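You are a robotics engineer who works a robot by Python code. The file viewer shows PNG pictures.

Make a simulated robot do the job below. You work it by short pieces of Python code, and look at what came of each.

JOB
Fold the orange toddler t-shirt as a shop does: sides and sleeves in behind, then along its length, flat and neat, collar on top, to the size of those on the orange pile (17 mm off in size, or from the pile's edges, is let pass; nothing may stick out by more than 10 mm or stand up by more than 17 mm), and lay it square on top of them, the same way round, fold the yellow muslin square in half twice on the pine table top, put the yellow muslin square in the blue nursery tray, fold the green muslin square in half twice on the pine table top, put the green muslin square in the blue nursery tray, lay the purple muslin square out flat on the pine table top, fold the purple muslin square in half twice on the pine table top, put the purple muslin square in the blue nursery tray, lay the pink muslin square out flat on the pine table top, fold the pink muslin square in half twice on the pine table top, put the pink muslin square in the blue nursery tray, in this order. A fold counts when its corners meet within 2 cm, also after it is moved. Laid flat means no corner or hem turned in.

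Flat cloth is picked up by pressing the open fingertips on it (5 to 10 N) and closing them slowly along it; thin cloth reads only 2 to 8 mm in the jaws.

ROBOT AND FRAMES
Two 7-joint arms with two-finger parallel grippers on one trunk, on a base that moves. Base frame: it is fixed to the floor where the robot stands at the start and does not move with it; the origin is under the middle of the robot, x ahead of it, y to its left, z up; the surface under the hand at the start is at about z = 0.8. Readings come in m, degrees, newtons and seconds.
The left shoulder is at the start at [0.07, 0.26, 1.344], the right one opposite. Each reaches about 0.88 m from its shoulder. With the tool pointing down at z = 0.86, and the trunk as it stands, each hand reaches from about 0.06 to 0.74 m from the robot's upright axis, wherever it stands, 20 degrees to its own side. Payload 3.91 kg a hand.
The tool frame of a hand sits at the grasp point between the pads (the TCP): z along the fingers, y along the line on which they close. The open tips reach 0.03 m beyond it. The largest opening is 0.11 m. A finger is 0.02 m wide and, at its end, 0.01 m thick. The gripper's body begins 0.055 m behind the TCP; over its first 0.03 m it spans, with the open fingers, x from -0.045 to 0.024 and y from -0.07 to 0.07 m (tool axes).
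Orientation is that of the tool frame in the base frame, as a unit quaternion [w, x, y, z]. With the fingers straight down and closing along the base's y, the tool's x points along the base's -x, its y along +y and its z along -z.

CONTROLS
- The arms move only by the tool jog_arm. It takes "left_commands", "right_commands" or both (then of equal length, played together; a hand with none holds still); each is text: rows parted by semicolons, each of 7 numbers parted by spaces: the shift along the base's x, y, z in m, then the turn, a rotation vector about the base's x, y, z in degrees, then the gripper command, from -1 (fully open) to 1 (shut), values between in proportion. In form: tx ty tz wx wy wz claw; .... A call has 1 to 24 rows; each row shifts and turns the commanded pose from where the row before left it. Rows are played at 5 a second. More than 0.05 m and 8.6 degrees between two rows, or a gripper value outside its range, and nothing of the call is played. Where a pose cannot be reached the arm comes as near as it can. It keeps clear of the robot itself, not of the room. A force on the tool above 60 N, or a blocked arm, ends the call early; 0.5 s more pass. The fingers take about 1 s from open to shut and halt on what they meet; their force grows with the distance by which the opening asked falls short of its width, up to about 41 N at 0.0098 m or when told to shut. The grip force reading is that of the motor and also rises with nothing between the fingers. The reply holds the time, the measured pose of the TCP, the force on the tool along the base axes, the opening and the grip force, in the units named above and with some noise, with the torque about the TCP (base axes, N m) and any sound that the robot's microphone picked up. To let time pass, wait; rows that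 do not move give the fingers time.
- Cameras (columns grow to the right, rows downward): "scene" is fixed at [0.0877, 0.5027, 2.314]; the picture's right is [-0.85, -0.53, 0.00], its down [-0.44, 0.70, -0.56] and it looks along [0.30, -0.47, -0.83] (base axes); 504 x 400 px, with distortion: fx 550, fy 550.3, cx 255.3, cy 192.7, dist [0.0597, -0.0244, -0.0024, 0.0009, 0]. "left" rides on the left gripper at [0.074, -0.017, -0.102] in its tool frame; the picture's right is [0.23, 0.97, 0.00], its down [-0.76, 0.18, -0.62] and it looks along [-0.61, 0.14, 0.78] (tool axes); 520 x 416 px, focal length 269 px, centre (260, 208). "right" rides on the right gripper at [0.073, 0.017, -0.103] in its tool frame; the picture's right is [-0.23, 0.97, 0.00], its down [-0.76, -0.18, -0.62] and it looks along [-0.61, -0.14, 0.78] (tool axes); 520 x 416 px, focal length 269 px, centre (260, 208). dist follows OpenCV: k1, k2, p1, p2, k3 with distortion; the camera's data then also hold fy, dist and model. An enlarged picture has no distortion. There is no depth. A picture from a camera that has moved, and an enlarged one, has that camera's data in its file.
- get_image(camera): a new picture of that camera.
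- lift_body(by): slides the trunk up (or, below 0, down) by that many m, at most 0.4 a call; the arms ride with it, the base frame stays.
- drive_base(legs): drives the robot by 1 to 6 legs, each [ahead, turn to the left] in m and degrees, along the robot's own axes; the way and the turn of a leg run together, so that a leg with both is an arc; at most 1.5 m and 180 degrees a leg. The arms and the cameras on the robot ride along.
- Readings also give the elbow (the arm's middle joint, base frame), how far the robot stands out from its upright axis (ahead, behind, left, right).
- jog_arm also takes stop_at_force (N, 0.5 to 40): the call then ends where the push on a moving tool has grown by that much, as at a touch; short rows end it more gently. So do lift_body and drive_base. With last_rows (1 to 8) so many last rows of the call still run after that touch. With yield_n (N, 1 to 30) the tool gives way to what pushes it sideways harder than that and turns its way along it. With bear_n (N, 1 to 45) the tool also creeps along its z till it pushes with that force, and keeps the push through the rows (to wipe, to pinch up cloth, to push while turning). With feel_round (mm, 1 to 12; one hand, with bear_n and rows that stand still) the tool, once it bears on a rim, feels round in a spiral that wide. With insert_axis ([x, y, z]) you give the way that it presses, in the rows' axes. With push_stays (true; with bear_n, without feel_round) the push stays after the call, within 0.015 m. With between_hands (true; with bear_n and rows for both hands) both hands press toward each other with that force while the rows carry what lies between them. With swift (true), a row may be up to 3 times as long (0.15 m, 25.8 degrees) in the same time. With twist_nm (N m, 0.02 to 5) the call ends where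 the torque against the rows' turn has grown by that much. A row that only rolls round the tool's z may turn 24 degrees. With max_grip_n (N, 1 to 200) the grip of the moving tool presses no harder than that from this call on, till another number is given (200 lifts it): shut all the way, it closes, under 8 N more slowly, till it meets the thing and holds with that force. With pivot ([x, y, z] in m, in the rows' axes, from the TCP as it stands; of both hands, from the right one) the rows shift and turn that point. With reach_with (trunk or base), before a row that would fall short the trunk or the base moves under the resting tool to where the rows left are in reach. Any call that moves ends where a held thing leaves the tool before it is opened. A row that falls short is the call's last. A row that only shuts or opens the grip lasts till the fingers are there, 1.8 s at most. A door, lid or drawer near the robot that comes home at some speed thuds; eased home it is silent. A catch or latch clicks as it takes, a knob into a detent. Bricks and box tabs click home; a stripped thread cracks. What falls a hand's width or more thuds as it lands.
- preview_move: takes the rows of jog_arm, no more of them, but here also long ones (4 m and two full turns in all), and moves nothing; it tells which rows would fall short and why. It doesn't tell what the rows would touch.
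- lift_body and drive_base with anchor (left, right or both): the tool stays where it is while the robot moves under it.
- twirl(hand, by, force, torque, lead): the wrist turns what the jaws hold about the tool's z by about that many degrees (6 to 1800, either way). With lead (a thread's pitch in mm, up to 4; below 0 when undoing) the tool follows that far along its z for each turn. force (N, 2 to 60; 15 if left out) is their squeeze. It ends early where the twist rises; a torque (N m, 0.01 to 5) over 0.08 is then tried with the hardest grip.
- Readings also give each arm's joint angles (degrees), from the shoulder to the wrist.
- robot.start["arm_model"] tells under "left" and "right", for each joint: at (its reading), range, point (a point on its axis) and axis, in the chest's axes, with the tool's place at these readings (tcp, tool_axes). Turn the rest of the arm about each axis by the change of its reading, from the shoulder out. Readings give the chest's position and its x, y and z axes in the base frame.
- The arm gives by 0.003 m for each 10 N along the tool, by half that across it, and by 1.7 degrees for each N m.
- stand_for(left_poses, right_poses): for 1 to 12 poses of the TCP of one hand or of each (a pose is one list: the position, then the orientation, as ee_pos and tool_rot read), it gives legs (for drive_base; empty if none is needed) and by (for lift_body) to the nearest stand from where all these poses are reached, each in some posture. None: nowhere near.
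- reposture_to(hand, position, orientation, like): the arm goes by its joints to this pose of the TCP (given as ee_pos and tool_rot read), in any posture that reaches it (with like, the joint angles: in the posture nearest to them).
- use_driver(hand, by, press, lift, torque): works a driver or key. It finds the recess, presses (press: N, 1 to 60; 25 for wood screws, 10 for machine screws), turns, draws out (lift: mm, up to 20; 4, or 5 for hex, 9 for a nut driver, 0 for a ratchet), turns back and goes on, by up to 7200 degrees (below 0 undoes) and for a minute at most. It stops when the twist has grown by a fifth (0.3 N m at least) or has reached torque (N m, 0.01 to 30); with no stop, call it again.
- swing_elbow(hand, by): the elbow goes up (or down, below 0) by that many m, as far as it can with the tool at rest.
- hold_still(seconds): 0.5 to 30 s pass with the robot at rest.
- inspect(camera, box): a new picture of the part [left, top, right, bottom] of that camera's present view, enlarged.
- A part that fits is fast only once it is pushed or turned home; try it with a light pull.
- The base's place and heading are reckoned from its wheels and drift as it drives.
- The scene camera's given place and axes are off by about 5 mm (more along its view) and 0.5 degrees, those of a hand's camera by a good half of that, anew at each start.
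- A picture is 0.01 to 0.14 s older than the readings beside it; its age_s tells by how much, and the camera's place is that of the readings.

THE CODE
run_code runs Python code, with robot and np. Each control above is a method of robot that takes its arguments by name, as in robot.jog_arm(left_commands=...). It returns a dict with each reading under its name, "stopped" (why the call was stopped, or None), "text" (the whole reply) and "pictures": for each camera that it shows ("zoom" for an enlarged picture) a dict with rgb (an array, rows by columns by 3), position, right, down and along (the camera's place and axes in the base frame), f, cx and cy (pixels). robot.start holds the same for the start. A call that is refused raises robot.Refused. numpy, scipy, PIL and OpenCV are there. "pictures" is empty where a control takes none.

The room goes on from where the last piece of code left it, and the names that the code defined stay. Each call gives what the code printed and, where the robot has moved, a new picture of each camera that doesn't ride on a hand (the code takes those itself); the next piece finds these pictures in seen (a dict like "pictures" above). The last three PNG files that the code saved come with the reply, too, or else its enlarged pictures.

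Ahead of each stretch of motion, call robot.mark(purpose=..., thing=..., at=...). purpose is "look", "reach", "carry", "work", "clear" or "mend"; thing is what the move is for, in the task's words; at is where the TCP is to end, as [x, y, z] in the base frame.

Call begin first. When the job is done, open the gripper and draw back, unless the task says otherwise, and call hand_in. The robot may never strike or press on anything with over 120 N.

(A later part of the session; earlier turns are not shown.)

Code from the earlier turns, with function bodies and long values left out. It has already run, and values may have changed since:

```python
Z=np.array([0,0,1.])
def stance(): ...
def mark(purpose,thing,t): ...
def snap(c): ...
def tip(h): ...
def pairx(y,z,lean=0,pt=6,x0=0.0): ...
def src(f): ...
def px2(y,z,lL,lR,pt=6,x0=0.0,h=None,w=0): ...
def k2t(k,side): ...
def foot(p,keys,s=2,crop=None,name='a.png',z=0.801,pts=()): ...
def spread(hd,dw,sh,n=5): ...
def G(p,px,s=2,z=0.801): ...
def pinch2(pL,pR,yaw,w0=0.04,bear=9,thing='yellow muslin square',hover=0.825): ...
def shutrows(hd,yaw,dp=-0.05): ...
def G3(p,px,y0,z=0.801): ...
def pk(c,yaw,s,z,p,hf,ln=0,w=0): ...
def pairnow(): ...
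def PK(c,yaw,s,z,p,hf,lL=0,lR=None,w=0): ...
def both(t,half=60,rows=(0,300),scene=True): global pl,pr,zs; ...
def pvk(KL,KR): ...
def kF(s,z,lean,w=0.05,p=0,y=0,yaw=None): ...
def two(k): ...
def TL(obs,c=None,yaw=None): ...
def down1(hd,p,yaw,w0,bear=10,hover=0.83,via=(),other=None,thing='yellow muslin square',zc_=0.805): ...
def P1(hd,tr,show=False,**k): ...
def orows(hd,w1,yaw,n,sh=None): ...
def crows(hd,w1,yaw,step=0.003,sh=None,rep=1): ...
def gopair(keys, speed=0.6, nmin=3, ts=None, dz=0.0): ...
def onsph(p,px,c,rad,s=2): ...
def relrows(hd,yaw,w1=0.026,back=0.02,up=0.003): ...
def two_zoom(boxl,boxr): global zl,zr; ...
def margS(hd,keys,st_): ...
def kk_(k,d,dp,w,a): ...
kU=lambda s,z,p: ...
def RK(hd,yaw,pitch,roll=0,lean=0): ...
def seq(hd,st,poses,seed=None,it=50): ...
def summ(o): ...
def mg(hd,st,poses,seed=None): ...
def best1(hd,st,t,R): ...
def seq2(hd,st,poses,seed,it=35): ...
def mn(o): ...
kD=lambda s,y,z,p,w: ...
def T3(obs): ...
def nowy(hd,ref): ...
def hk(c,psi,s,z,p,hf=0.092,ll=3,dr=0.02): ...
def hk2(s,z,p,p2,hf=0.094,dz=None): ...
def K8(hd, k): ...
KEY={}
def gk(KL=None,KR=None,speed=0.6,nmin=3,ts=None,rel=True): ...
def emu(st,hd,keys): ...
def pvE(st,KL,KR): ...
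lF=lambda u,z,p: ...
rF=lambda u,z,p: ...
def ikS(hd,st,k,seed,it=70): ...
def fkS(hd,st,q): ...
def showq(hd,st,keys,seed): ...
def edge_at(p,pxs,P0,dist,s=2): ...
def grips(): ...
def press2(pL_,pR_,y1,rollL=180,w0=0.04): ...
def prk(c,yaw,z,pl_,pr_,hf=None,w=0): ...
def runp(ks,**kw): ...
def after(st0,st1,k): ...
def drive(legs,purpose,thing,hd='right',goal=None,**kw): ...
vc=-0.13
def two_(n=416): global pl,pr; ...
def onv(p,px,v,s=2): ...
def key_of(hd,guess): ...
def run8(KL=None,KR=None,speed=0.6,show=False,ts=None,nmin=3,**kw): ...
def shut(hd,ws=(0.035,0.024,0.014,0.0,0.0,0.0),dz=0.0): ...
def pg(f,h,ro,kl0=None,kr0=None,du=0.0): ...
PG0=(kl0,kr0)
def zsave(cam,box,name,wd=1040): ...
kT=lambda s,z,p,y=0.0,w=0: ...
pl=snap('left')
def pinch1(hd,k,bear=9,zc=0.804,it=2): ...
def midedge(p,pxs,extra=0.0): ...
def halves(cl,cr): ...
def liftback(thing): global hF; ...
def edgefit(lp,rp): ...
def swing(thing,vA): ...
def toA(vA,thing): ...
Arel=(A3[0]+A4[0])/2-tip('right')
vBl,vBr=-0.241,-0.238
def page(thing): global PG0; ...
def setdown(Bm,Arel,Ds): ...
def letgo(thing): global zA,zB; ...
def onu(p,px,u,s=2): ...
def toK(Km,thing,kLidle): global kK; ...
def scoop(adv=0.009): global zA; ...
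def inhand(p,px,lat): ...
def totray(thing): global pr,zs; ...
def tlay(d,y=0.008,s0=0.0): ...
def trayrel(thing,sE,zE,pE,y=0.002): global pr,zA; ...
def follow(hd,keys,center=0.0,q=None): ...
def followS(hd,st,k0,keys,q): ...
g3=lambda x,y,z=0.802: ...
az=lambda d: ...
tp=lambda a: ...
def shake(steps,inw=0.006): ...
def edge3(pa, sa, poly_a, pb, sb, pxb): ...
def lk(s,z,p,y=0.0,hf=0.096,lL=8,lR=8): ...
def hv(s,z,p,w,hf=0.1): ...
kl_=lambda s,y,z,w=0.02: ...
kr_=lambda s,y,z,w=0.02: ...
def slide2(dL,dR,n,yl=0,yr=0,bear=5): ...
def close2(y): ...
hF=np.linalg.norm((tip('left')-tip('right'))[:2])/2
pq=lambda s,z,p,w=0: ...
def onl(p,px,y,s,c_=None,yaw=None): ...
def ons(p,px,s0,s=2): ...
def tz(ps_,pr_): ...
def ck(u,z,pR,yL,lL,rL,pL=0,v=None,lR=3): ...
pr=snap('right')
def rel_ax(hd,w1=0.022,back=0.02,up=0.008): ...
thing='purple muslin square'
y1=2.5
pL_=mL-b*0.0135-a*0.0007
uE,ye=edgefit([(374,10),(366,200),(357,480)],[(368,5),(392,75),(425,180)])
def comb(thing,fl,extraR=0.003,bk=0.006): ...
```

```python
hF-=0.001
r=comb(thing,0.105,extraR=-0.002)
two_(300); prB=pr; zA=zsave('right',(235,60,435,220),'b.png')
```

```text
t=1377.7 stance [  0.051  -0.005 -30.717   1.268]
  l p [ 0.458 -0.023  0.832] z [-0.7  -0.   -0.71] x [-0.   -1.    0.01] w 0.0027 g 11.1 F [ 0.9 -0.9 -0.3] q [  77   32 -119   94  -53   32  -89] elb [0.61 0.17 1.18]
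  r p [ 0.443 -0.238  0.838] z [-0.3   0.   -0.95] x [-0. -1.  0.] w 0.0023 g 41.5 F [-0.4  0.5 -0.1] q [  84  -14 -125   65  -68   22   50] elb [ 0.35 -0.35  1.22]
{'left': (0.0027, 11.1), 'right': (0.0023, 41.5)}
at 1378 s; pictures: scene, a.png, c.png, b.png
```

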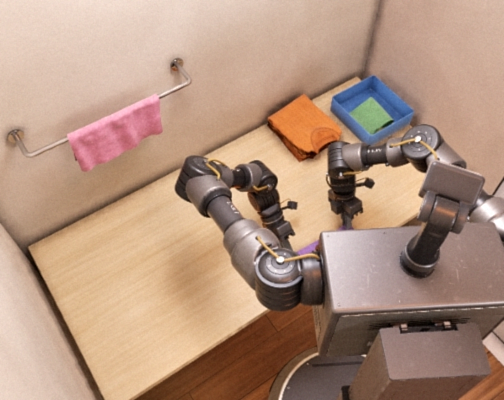

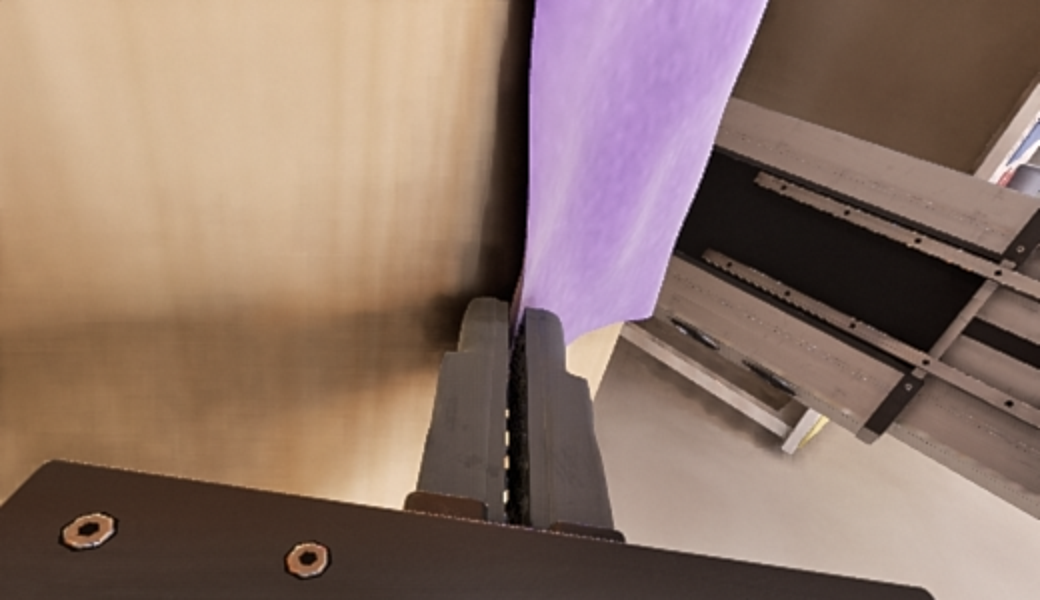

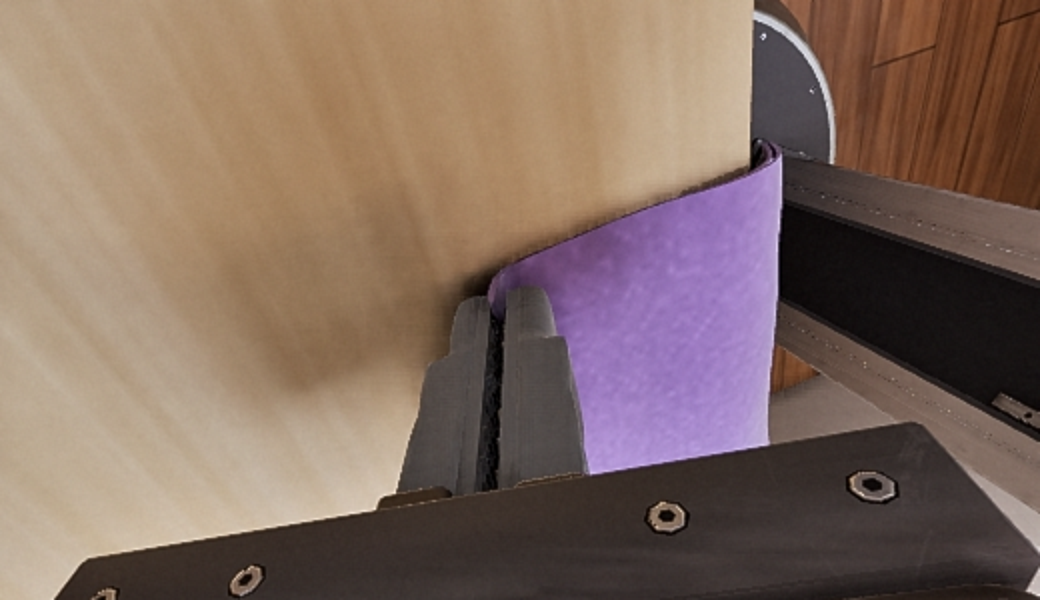

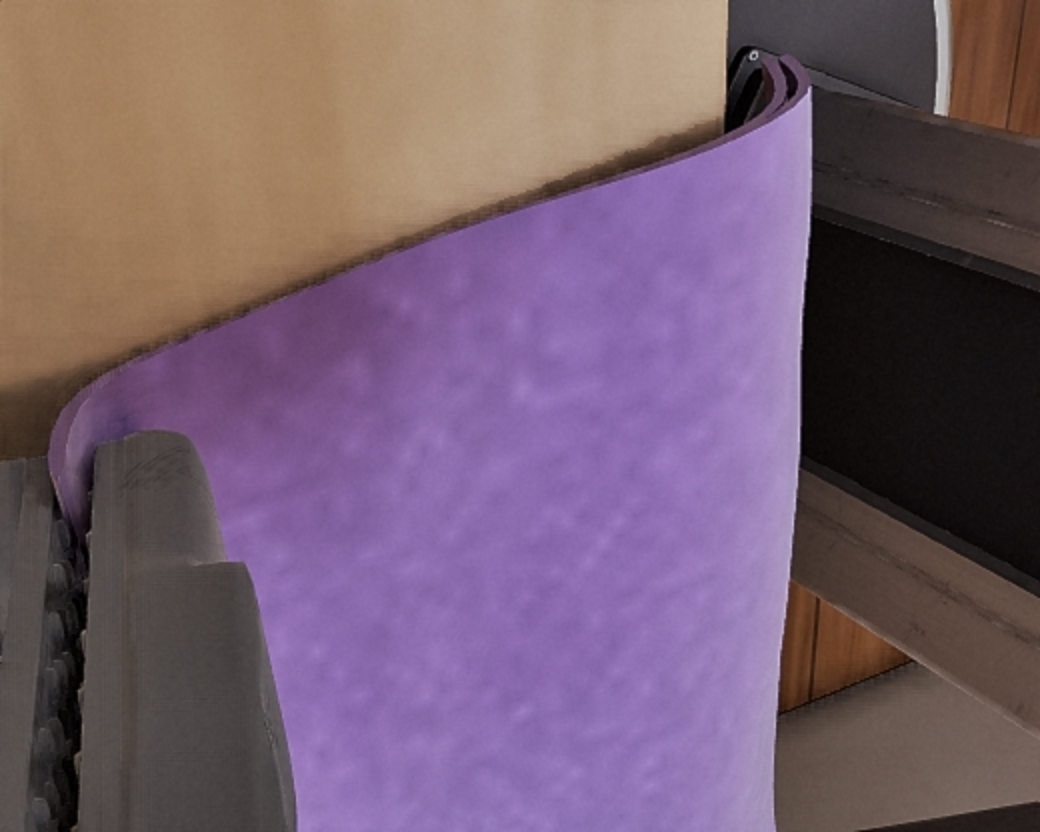

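```python
sA=1040/zA['rgb'].shape[1]; vr=tip('right')[1]-0.015
for px in [(762,62),(779,55),(808,85),(780,115),(725,138),(600,185),(400,252)]: print(px,[onv(zA,px,v_,sA).round(4).tolist() for v_ in (vr+0.002,vr-0.002)])
print('edge',G(zA,(726,60),sA,0.8),tip('right'),tip('left'))
for px in [(652,318),(690,200),(768,3)]: print('L',px,G(pl,px,2,0.804).round(4),G(pl,px,2,0.795).round(4))
zB=zsave('left',(270,110,350,190),'a.png',wd=800)
```

```text
(762, 62) [[0.3323, -0.2514, 0.7787], [0.3409, -0.2554, 0.7901]]
(779, 55) [[0.3296, -0.2514, 0.7783], [0.3384, -0.2554, 0.7898]]
(808, 85) [[0.3354, -0.2514, 0.7913], [0.3439, -0.2554, 0.8018]]
(780, 115) [[0.3436, -0.2514, 0.7971], [0.3514, -0.2554, 0.8073]]
(725, 138) [[0.3513, -0.2514, 0.798], [0.3586, -0.2554, 0.8081]]
(600, 185) [[0.3676, -0.2514, 0.7986], [0.3737, -0.2554, 0.8087]]
(400, 252) [[0.3915, -0.2514, 0.7973], [0.396, -0.2554, 0.8075]]
edge [ 0.353 -0.26   0.8  ] [ 0.434 -0.238  0.81 ] [ 0.437 -0.023  0.81 ]
L (652, 318) [ 0.34  -0.005  0.804] [0.321 0.005 0.795]
L (690, 200) [ 0.349 -0.054  0.804] [ 0.33  -0.049  0.795]
L (768, 3) [ 0.351 -0.11   0.804] [ 0.332 -0.111  0.795]
at 1382 s; pictures: a.png
```

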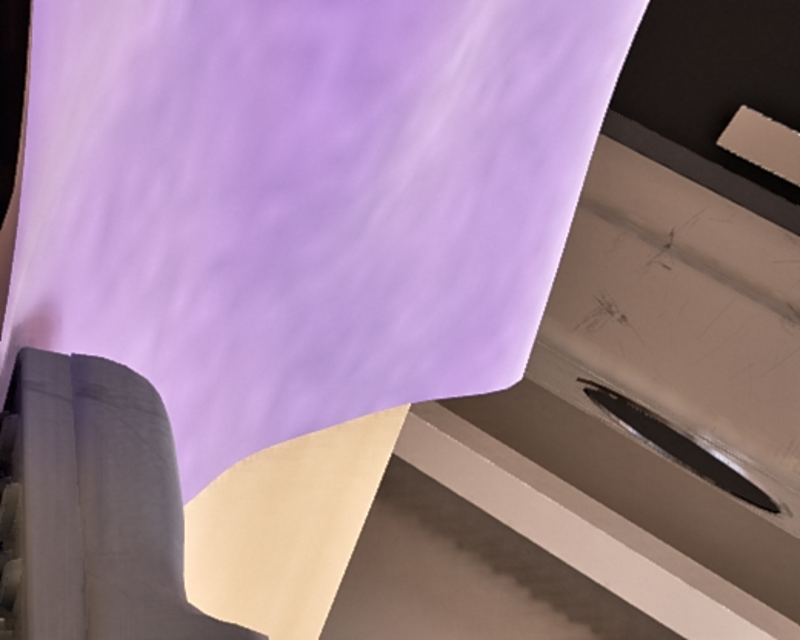

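```python
k=KEY['right']; run8(None,[(k[0]+0.004,*k[1:])],speed=0.4,nmin=2)
pr=snap('right'); prB=pr; zB0=zsave('right',(335,50,435,130),'b.png'); sB0=1040/zB0['rgb'].shape[1]
```

```text
at 1386 s; pictures: scene, b.png
```

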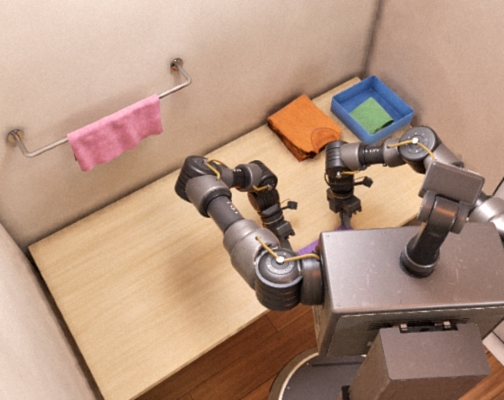

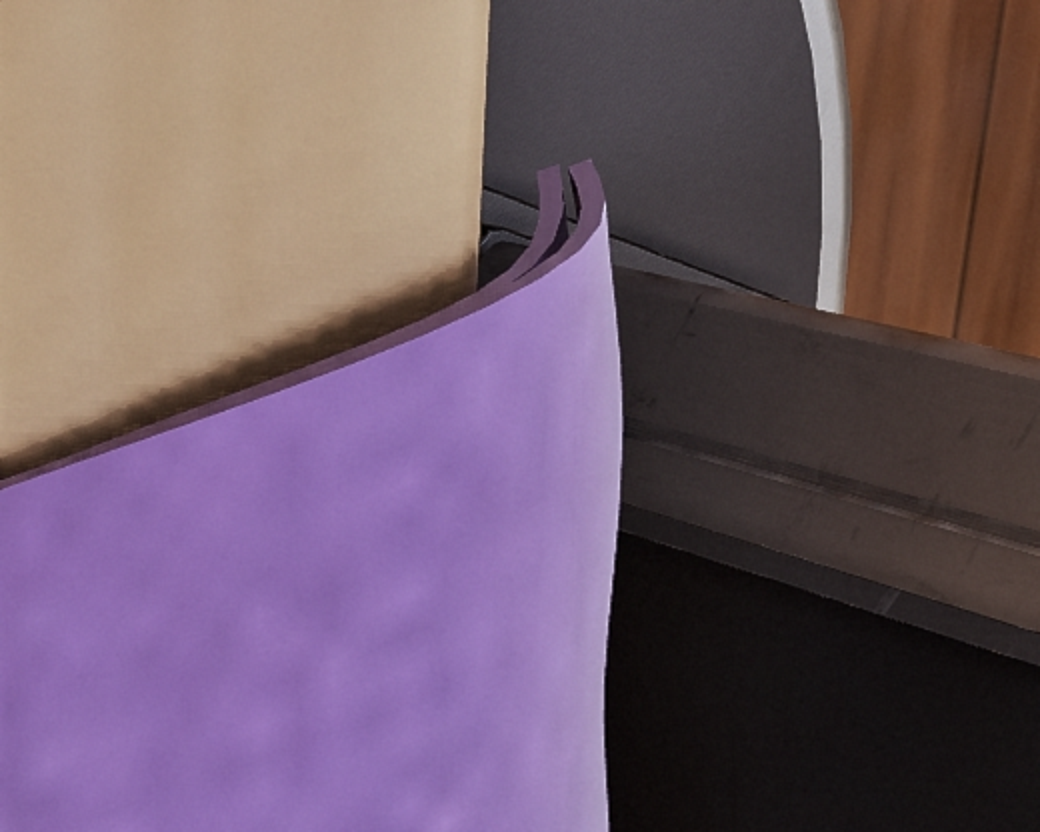

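```python
print(KEY, stance())
```

```text
{'left': (np.float64(0.4384751033209158), np.float64(-0.022722521232566337), np.float64(0.81), np.float64(-0.24198969935369513), -45, 0, 0, 180), 'right': (np.float64(0.43956892142007326), np.float64(-0.23727747876743366), np.float64(0.81), np.float64(-0.24198969935369513), -18, 0, 0, 0)} (np.float64(0.05117659990789868), np.float64(-0.004799543922797693), np.float64(-30.717424317374686), np.float64(1.2684))
at 1386 s; pictures: none, as the robot has not moved
```

```python
two_(300)
zs=zsave('scene',(150,100,400,300),'b.png')
```

```text
at 1390 s; pictures: a.png, c.png, b.png
```

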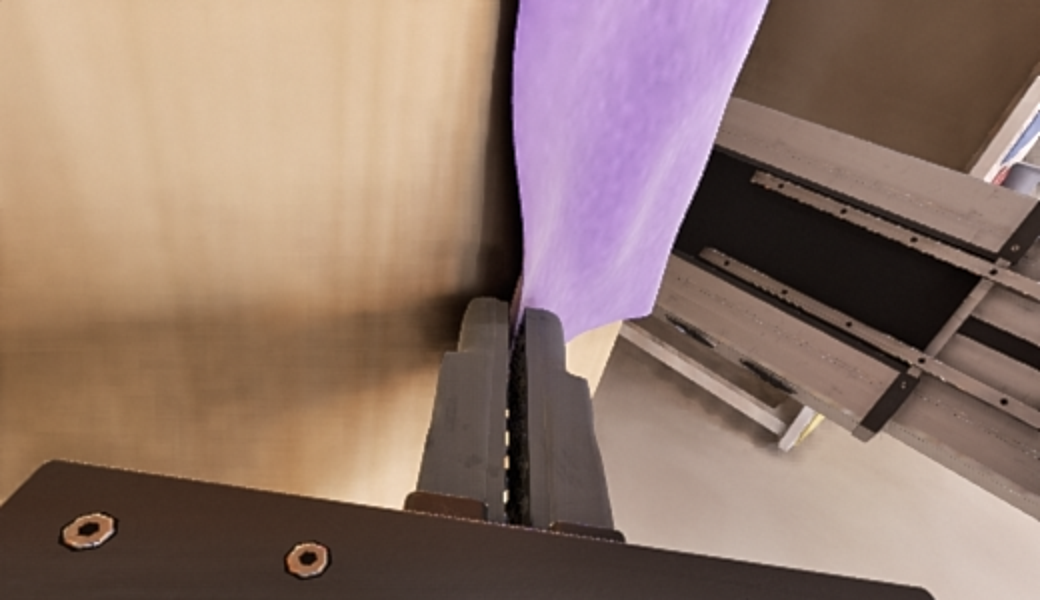

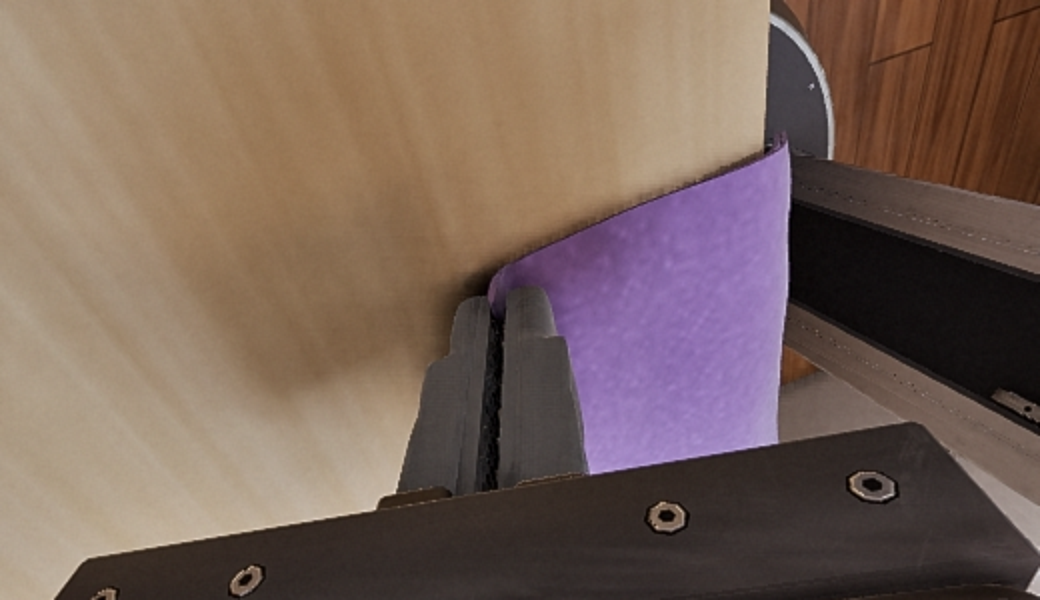

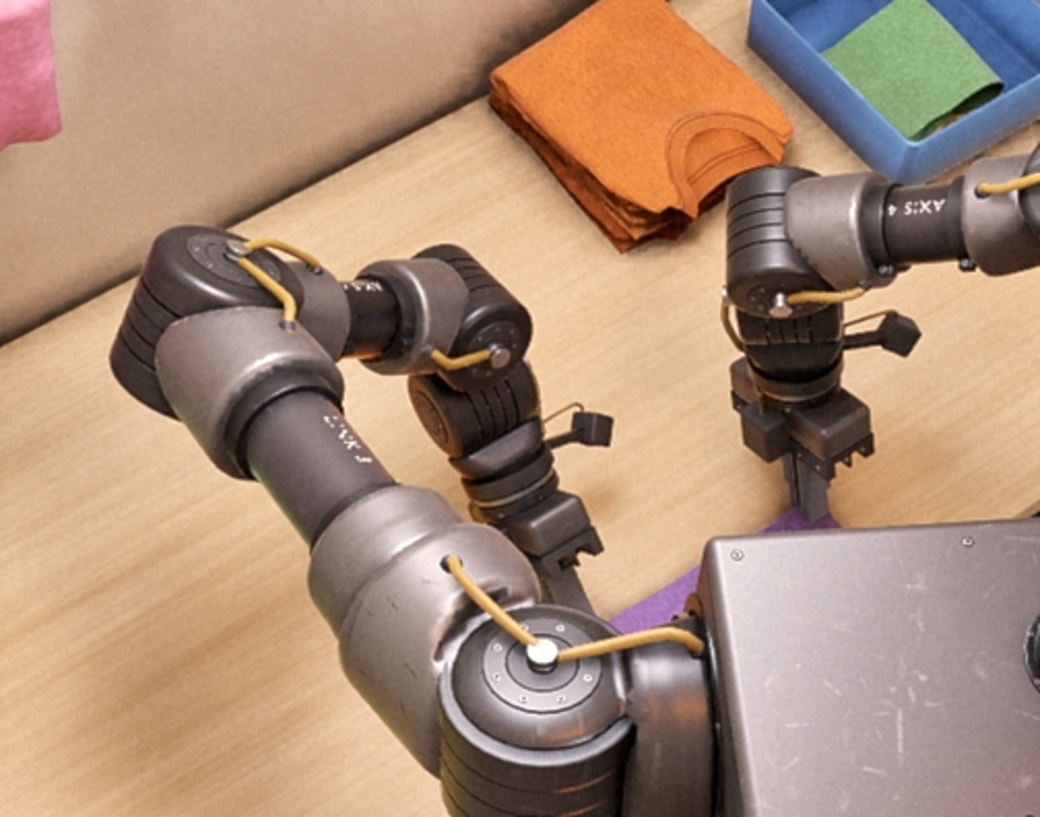

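```python
thing='purple muslin square'
vA=-0.017
swing(thing,vA)
pl0=pl
two_(300); zA=zsave('right',(200,60,360,188),'b.png'); print(grips(), tip('right'))
```

```text
t=1398.9 stance [  0.051  -0.005 -30.717   1.268]
  l p [ 0.459 -0.023  0.831] z [-0.71 -0.   -0.71] x [-0. -1.  0.] w 0.0027 g 10.9 F [ 1.2 -1.  -0.4] q [  77   31 -119   93  -54   33  -89] elb [0.61 0.17 1.18]
  r p [ 0.273 -0.065  0.811] z [ 0.9   0.4  -0.14] x [ 0.38 -0.91 -0.18] w 0.0492 g 0.2 F [ 0.1  0.3 -0.2] q [  10   22 -106  105   49   -5  -70] elb [-0.03 -0.39  0.91]
{'left': (0.0027, 10.9), 'right': (0.0492, 0.2)} [ 0.3   -0.052  0.807]
at 1399 s; pictures: scene, a.png, c.png, b.png
```

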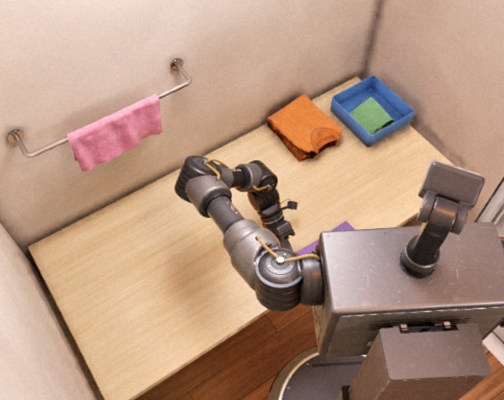

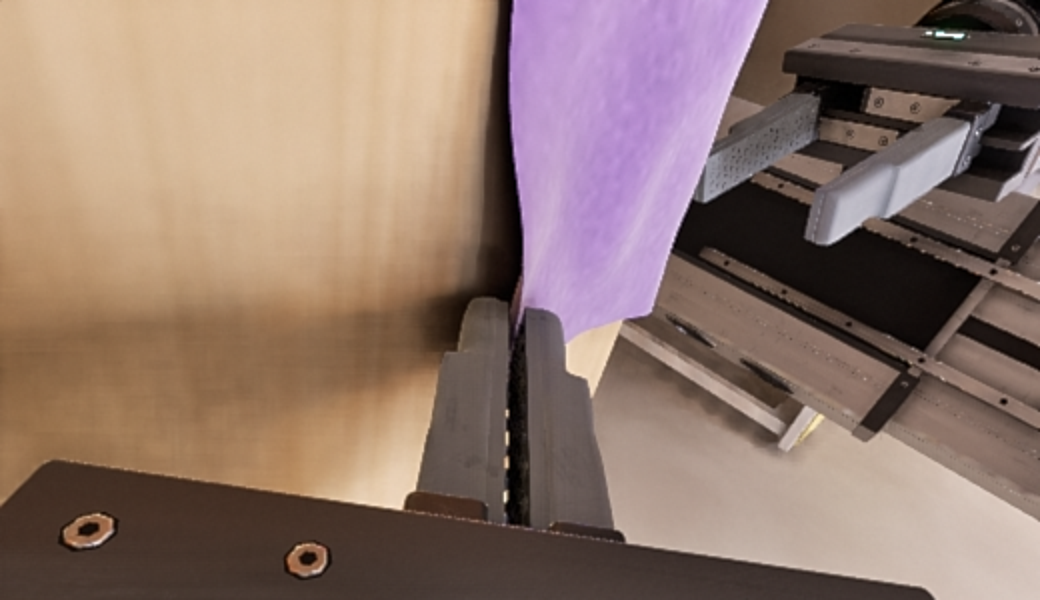

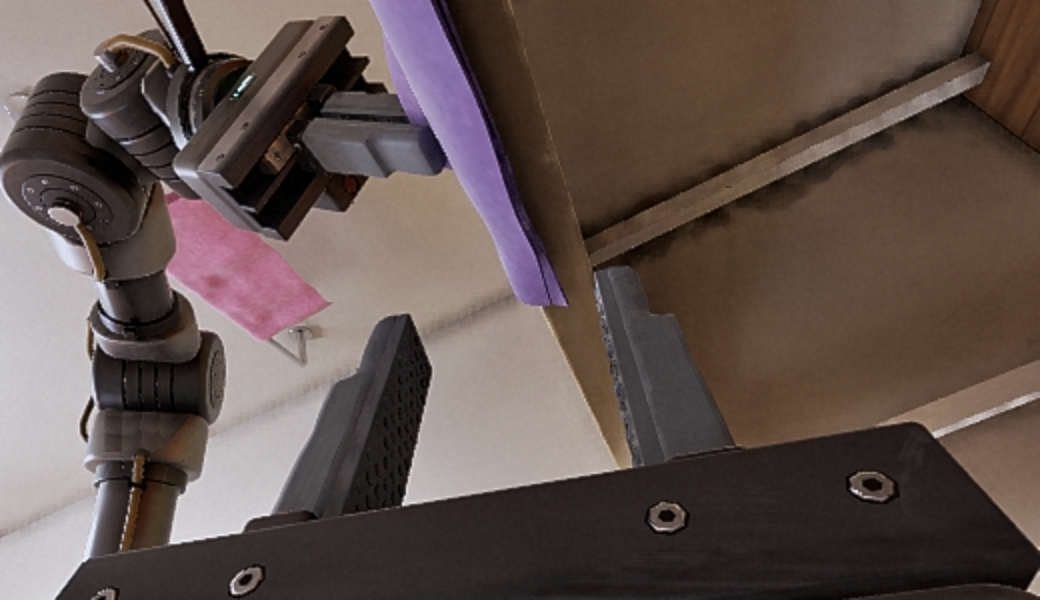

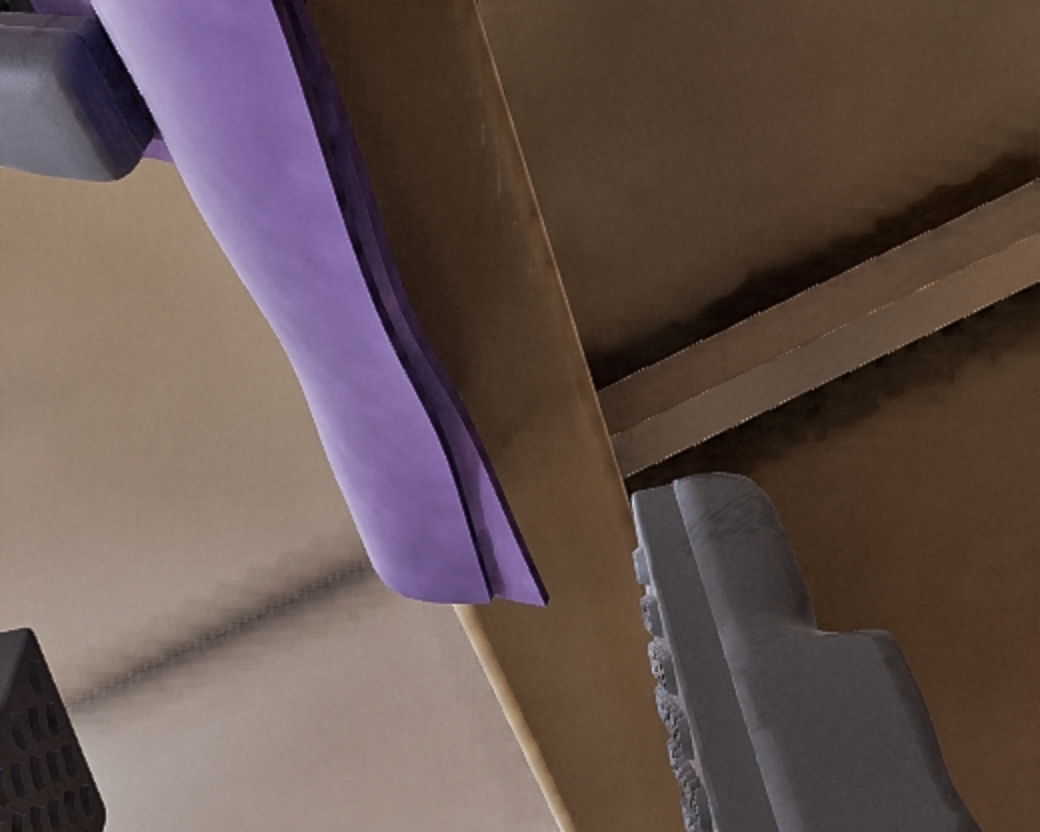

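```python
zL=zsave('left',(280,120,360,184),'a.png')
sA=1040/zA['rgb'].shape[1]; sL=1040/zL['rgb'].shape[1]
print(sA,sL)
print(T3([(pl,(651,315),2),(zA,(490,601),sA)]))
for v_ in (-0.006,-0.008,-0.01):
    print(onv(zA,(490,601),v_,sA).round(4),onv(zA,(547,604),v_,sA).round(4))
print(onu(zA,(457,606),uE-0.002,sA),onu(zA,(615,440),uE-0.002,sA))
```

```text
2.0 2.0
(array([ 0.339, -0.006,  0.799]), array([0.004, 0.004]))
[ 0.341 -0.006  0.795] [ 0.337 -0.006  0.789]
[ 0.339 -0.008  0.795] [ 0.335 -0.008  0.789]
[ 0.337 -0.01   0.795] [ 0.333 -0.01   0.789]
[0.352 0.006 0.799] [ 0.352 -0.009  0.774]
at 1399 s; pictures: a.png
```

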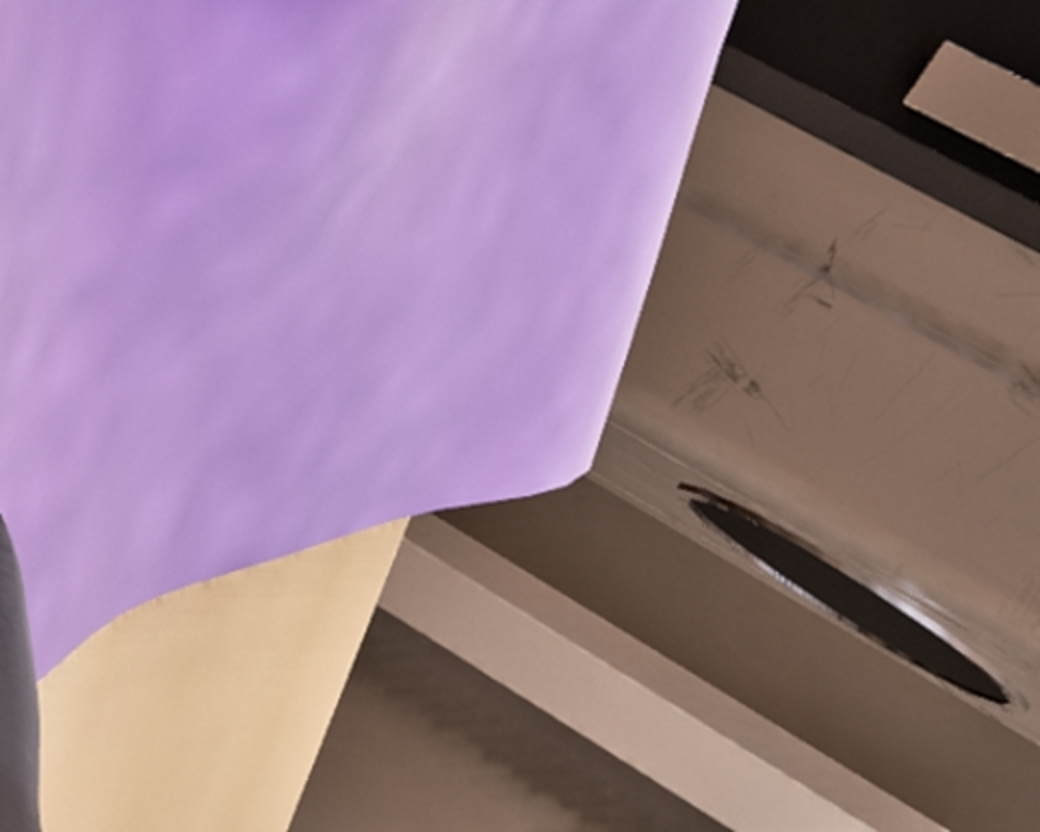

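```python
vA=-0.017
toA(vA,thing)
two_(300); zA2=zsave('right',(200,80,360,208),'b.png'); print(grips(), tip('right'))
```

```text
t=1400.9 stance [  0.051  -0.005 -30.717   1.268]
  l p [ 0.459 -0.023  0.831] z [-0.71 -0.   -0.7 ] x [-0. -1.  0.] w 0.0027 g 11.2 F [ 1.1 -1.  -0.4] q [  77   31 -119   93  -54   33  -89] elb [0.61 0.17 1.18]
  r p [ 0.319 -0.021  0.807] z [ 0.98  0.14 -0.14] x [ 0.14 -0.99  0.  ] w 0.0492 g 0.1 F [-0.2  0.1 -0.4] q [   1    6 -100   91   61   -5  -86] elb [-0.03 -0.27  0.89]
{'left': (0.0027, 11.2), 'right': (0.0492, 0.1)} [ 0.349 -0.017  0.803]
at 1401 s; pictures: scene, a.png, c.png, b.png
```

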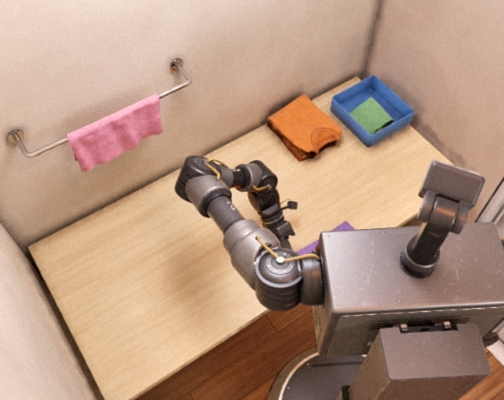

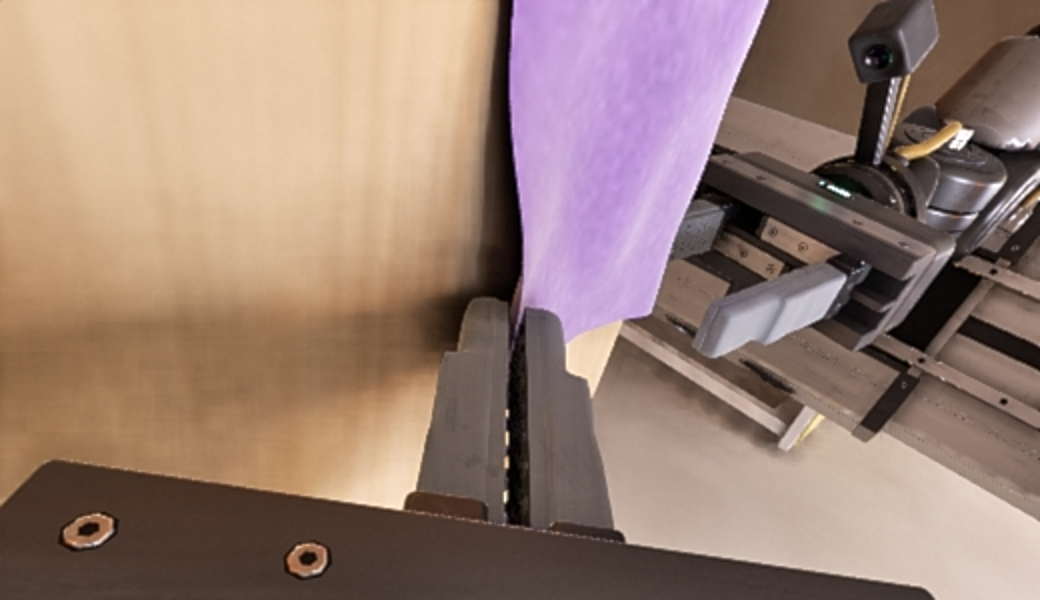

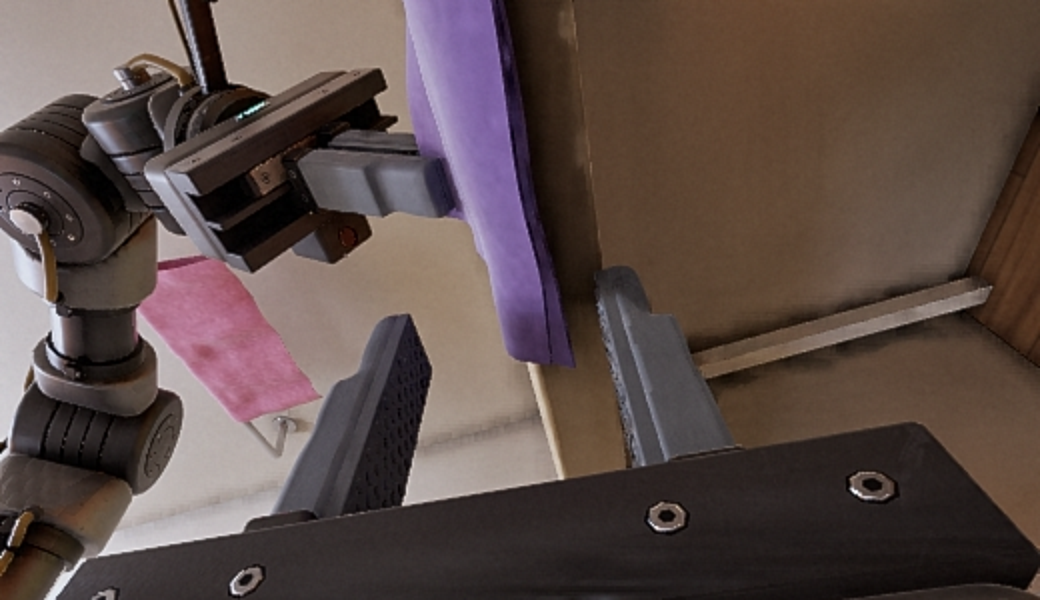

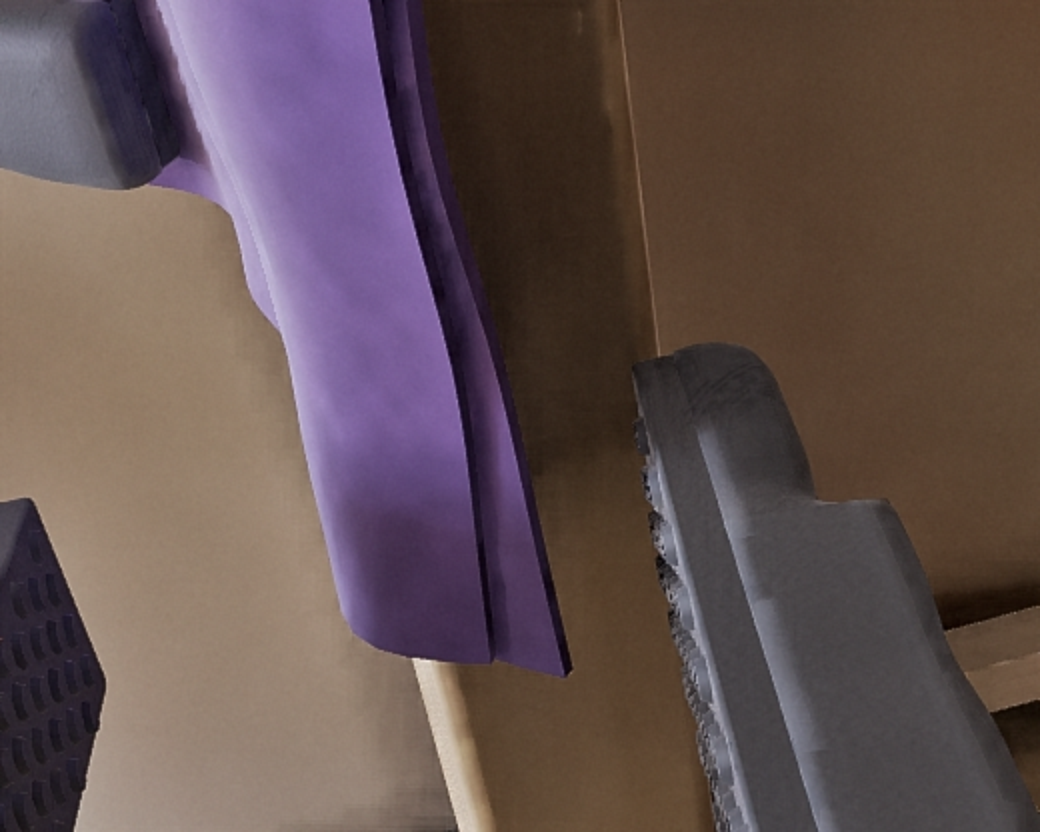

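```python
print(T3([(zA,(490,601),2),(zA2,(492,661),2)]),T3([(zA,(547,604),2),(zA2,(568,674),2)]))
print(T3([(zA,(490,601),2),(zA2,(492,661),2),(zL,(590,470),2)]))
print(T3([(zA,(385,585),2),(zA2,(352,632),2)]))
print([onu(zA2,x,uE-0.002).round(4) for x in ((415,662),(470,832),(625,60),(655,340))])
print(PG0, vBl,vBr, Arel)
```

```text
(array([ 0.337, -0.011,  0.795]), array([0., 0.])) (array([ 0.334, -0.01 ,  0.79 ]), array([0., 0.]))
(array([ 0.339, -0.007,  0.797]), array([0.003, 0.003, 0.005]))
(array([ 0.347, -0.009,  0.806]), array([0., 0.]))
[array([0.352, 0.   , 0.801]), array([0.352, 0.024, 0.8  ]), array([ 0.352, -0.049,  0.776]), array([ 0.352, -0.026,  0.776])]
((np.float64(0.43916481928819734), np.float64(-0.018610494592567542), np.float64(0.81), np.float64(-0.4505041243771297), -45, 0, 0, 180), (np.float64(0.348288970034066), np.float64(-0.0144), 0.802, 8, 82, 0.0, 0, 0)) -0.241 -0.238 [-0.013  0.013 -0.007]
at 1401 s; pictures: none, as the robot has not moved
```

```python
Arel=np.array([-0.0155,0.008,-0.005]); vBl,vBr=-0.2405,-0.244
page(thing)
two_(300); zB=zsave('right',(180,60,340,188),'b.png'); print(tip('left'),tip('right'))
```

```text
{'left': (0.0027, 11.3), 'right': (0.0027, 41.2)} [0.3 0.3 0.3]
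t=1411.1 stance [  0.051  -0.005 -30.717   1.268]
  l p [ 0.457 -0.222  0.867] z [-0.73 -0.   -0.68] x [ 0.28  0.91 -0.3 ] w 0.0029 g 11.5 F [ 0.2 -0.8 -0.5] q [  76    2 -110   54  -70   47   59] elb [ 0.55 -0.02  1.17]
  r p [ 0.319 -0.223  0.846] z [ 0.98 -0.11 -0.13] x [ 0.05  0.91 -0.4 ] w 0.0027 g 41.0 F [ 1.   0.1 -0.3] q [ -5  24 -76 112  53  -7  68] elb [-0.11 -0.36  0.91]
{'left': (0.0029, 11.5), 'right': (0.0027, 41.0)}
[ 0.435 -0.222  0.846] [ 0.348 -0.226  0.842]
at 1411 s; pictures: scene, a.png, c.png, b.png
```

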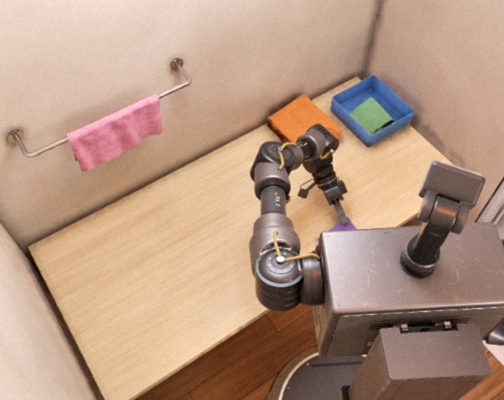

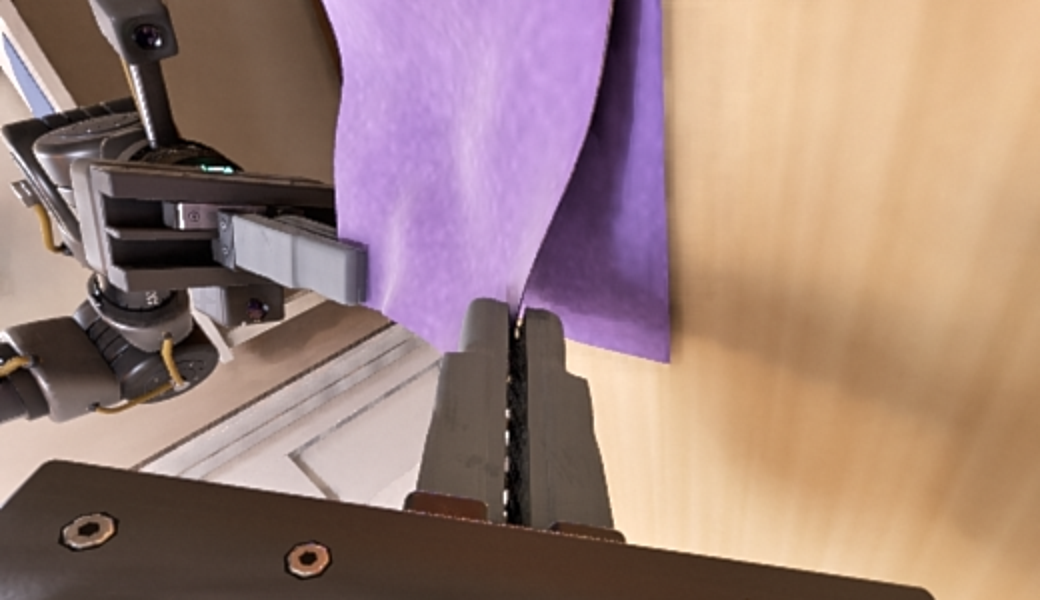

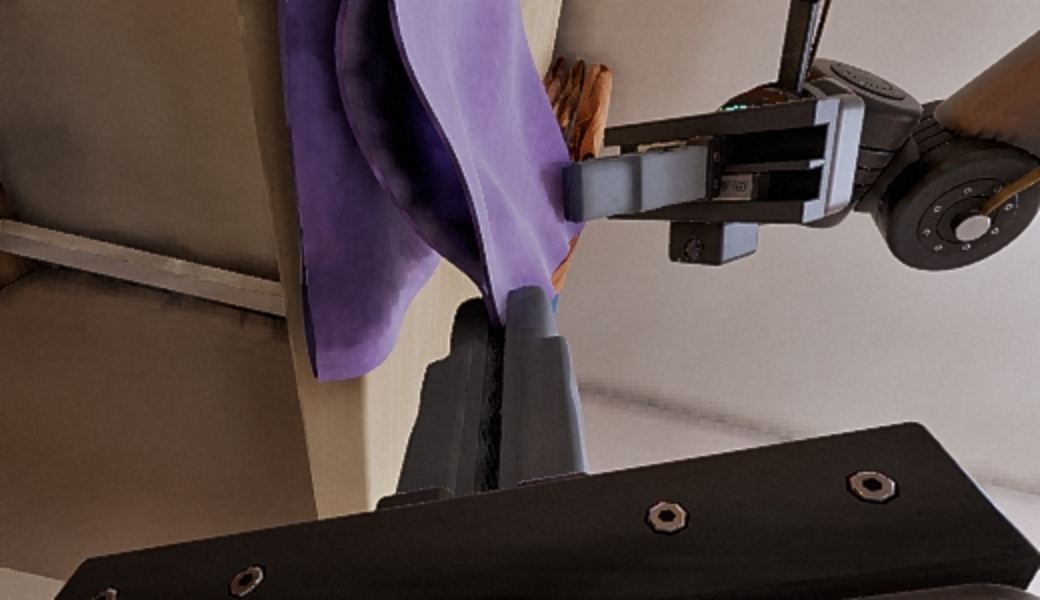

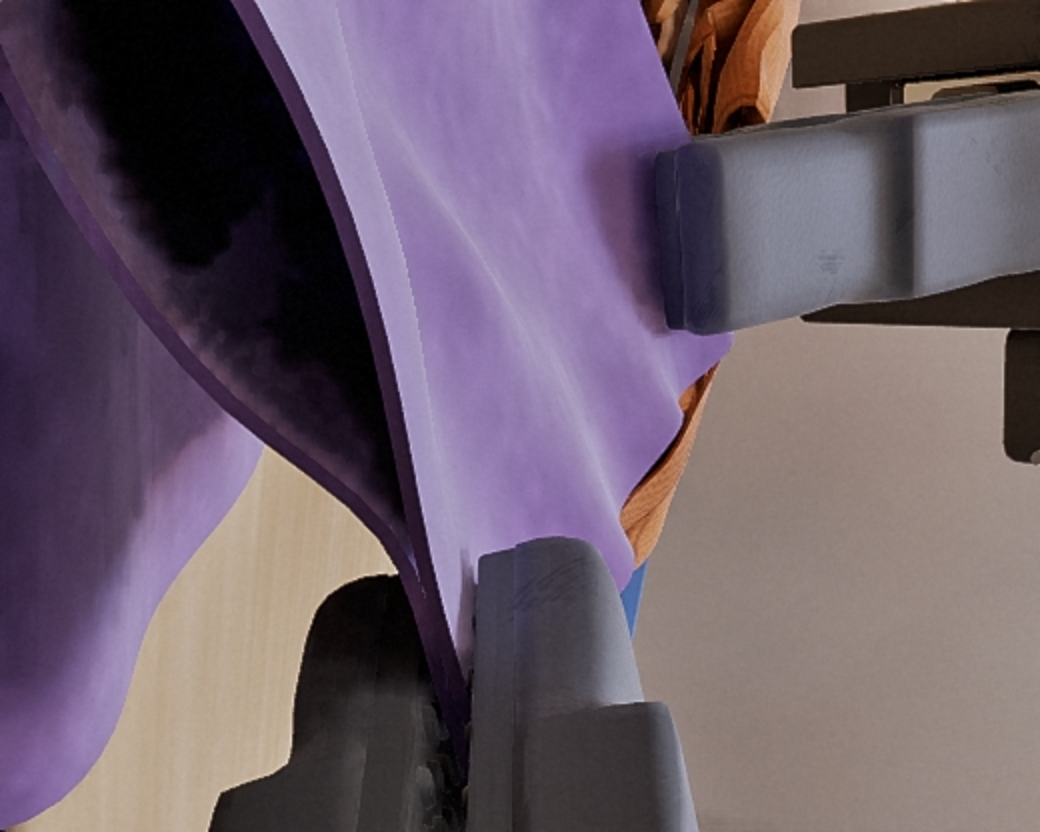

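```python
zB=zsave('right',(130,140,210,204),'b.png')
print(T3([(zB0,(548,168),sB0),(pr,(319,381),2)]),T3([(zB0,(580,163),sB0),(pr,(316,378),2)]))
for v_ in (-0.25,-0.254,-0.258): print(onv(pr,(319,381),v_).round(4))
print([G(pl,(669,363),2,z).round(4) for z in (0.802,0.804,0.806)], G(pl,(662,5),2,0.804).round(4),G(pl,(570,338),2,0.804).round(4))
print([onu(pr,x,uE-0.002).round(4) for x in ((366,380),(375,510))])
```

```text
(array([ 0.341, -0.256,  0.79 ]), array([0.001, 0.001])) (array([ 0.339, -0.255,  0.79 ]), array([0.001, 0.001]))
[ 0.335 -0.25   0.794]
[ 0.339 -0.254  0.791]
[ 0.342 -0.258  0.789]
[array([ 0.455, -0.248,  0.802]), array([ 0.456, -0.246,  0.804]), array([ 0.458, -0.245,  0.806])] [ 0.457 -0.157  0.804] [ 0.413 -0.251  0.804]
[array([ 0.352, -0.262,  0.801]), array([ 0.352, -0.335,  0.803])]
at 1411 s; pictures: b.png
```

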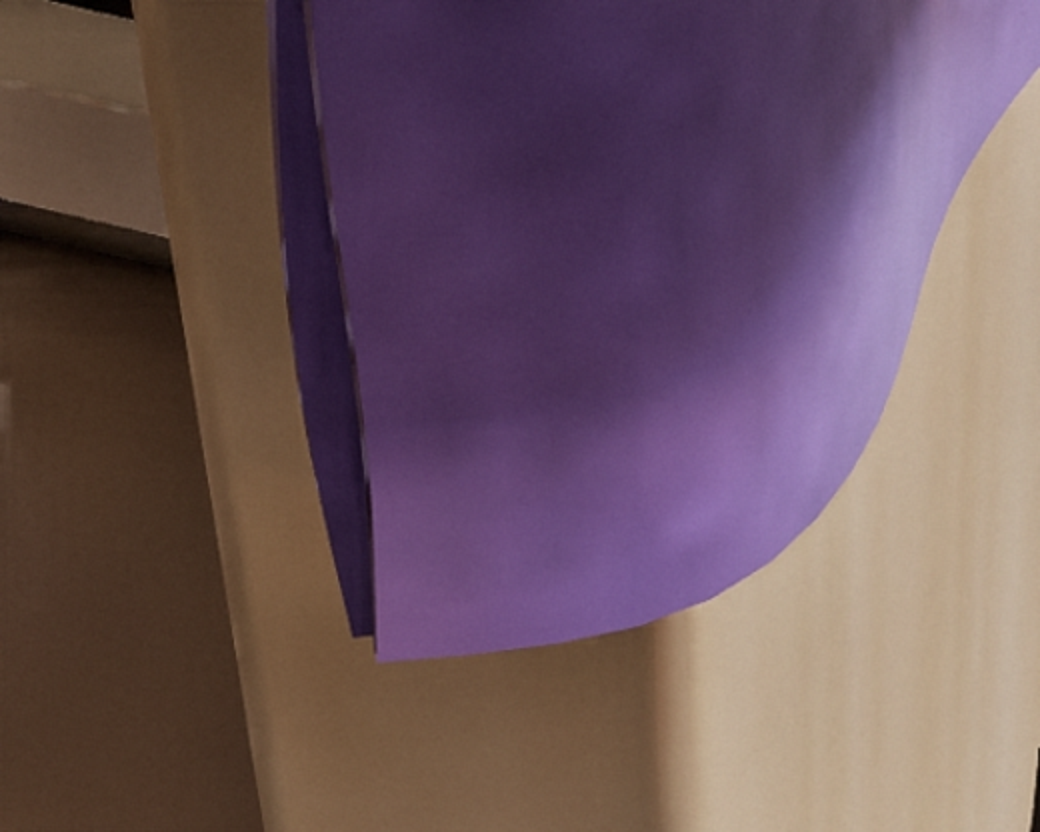

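```python
Bm=np.array([0.334,-0.2545]); Ds=np.array([0.456,-0.249])
setdown(Bm,Arel,Ds)
two_(300); print(tip('left'),tip('right'),grips())
```

```text
[  0.439  -0.236   0.821  -0.242 -45.      0.      0.      2.   ] [  0.349  -0.247   0.821  -8.     82.      0.      0.    178.   ]
[ 0.439 -0.237  0.821] [ 0.349 -0.248  0.821] {'left': (0.0029, 11.8), 'right': (0.0027, 41.0)}
at 1413 s; pictures: scene, a.png, c.png
```

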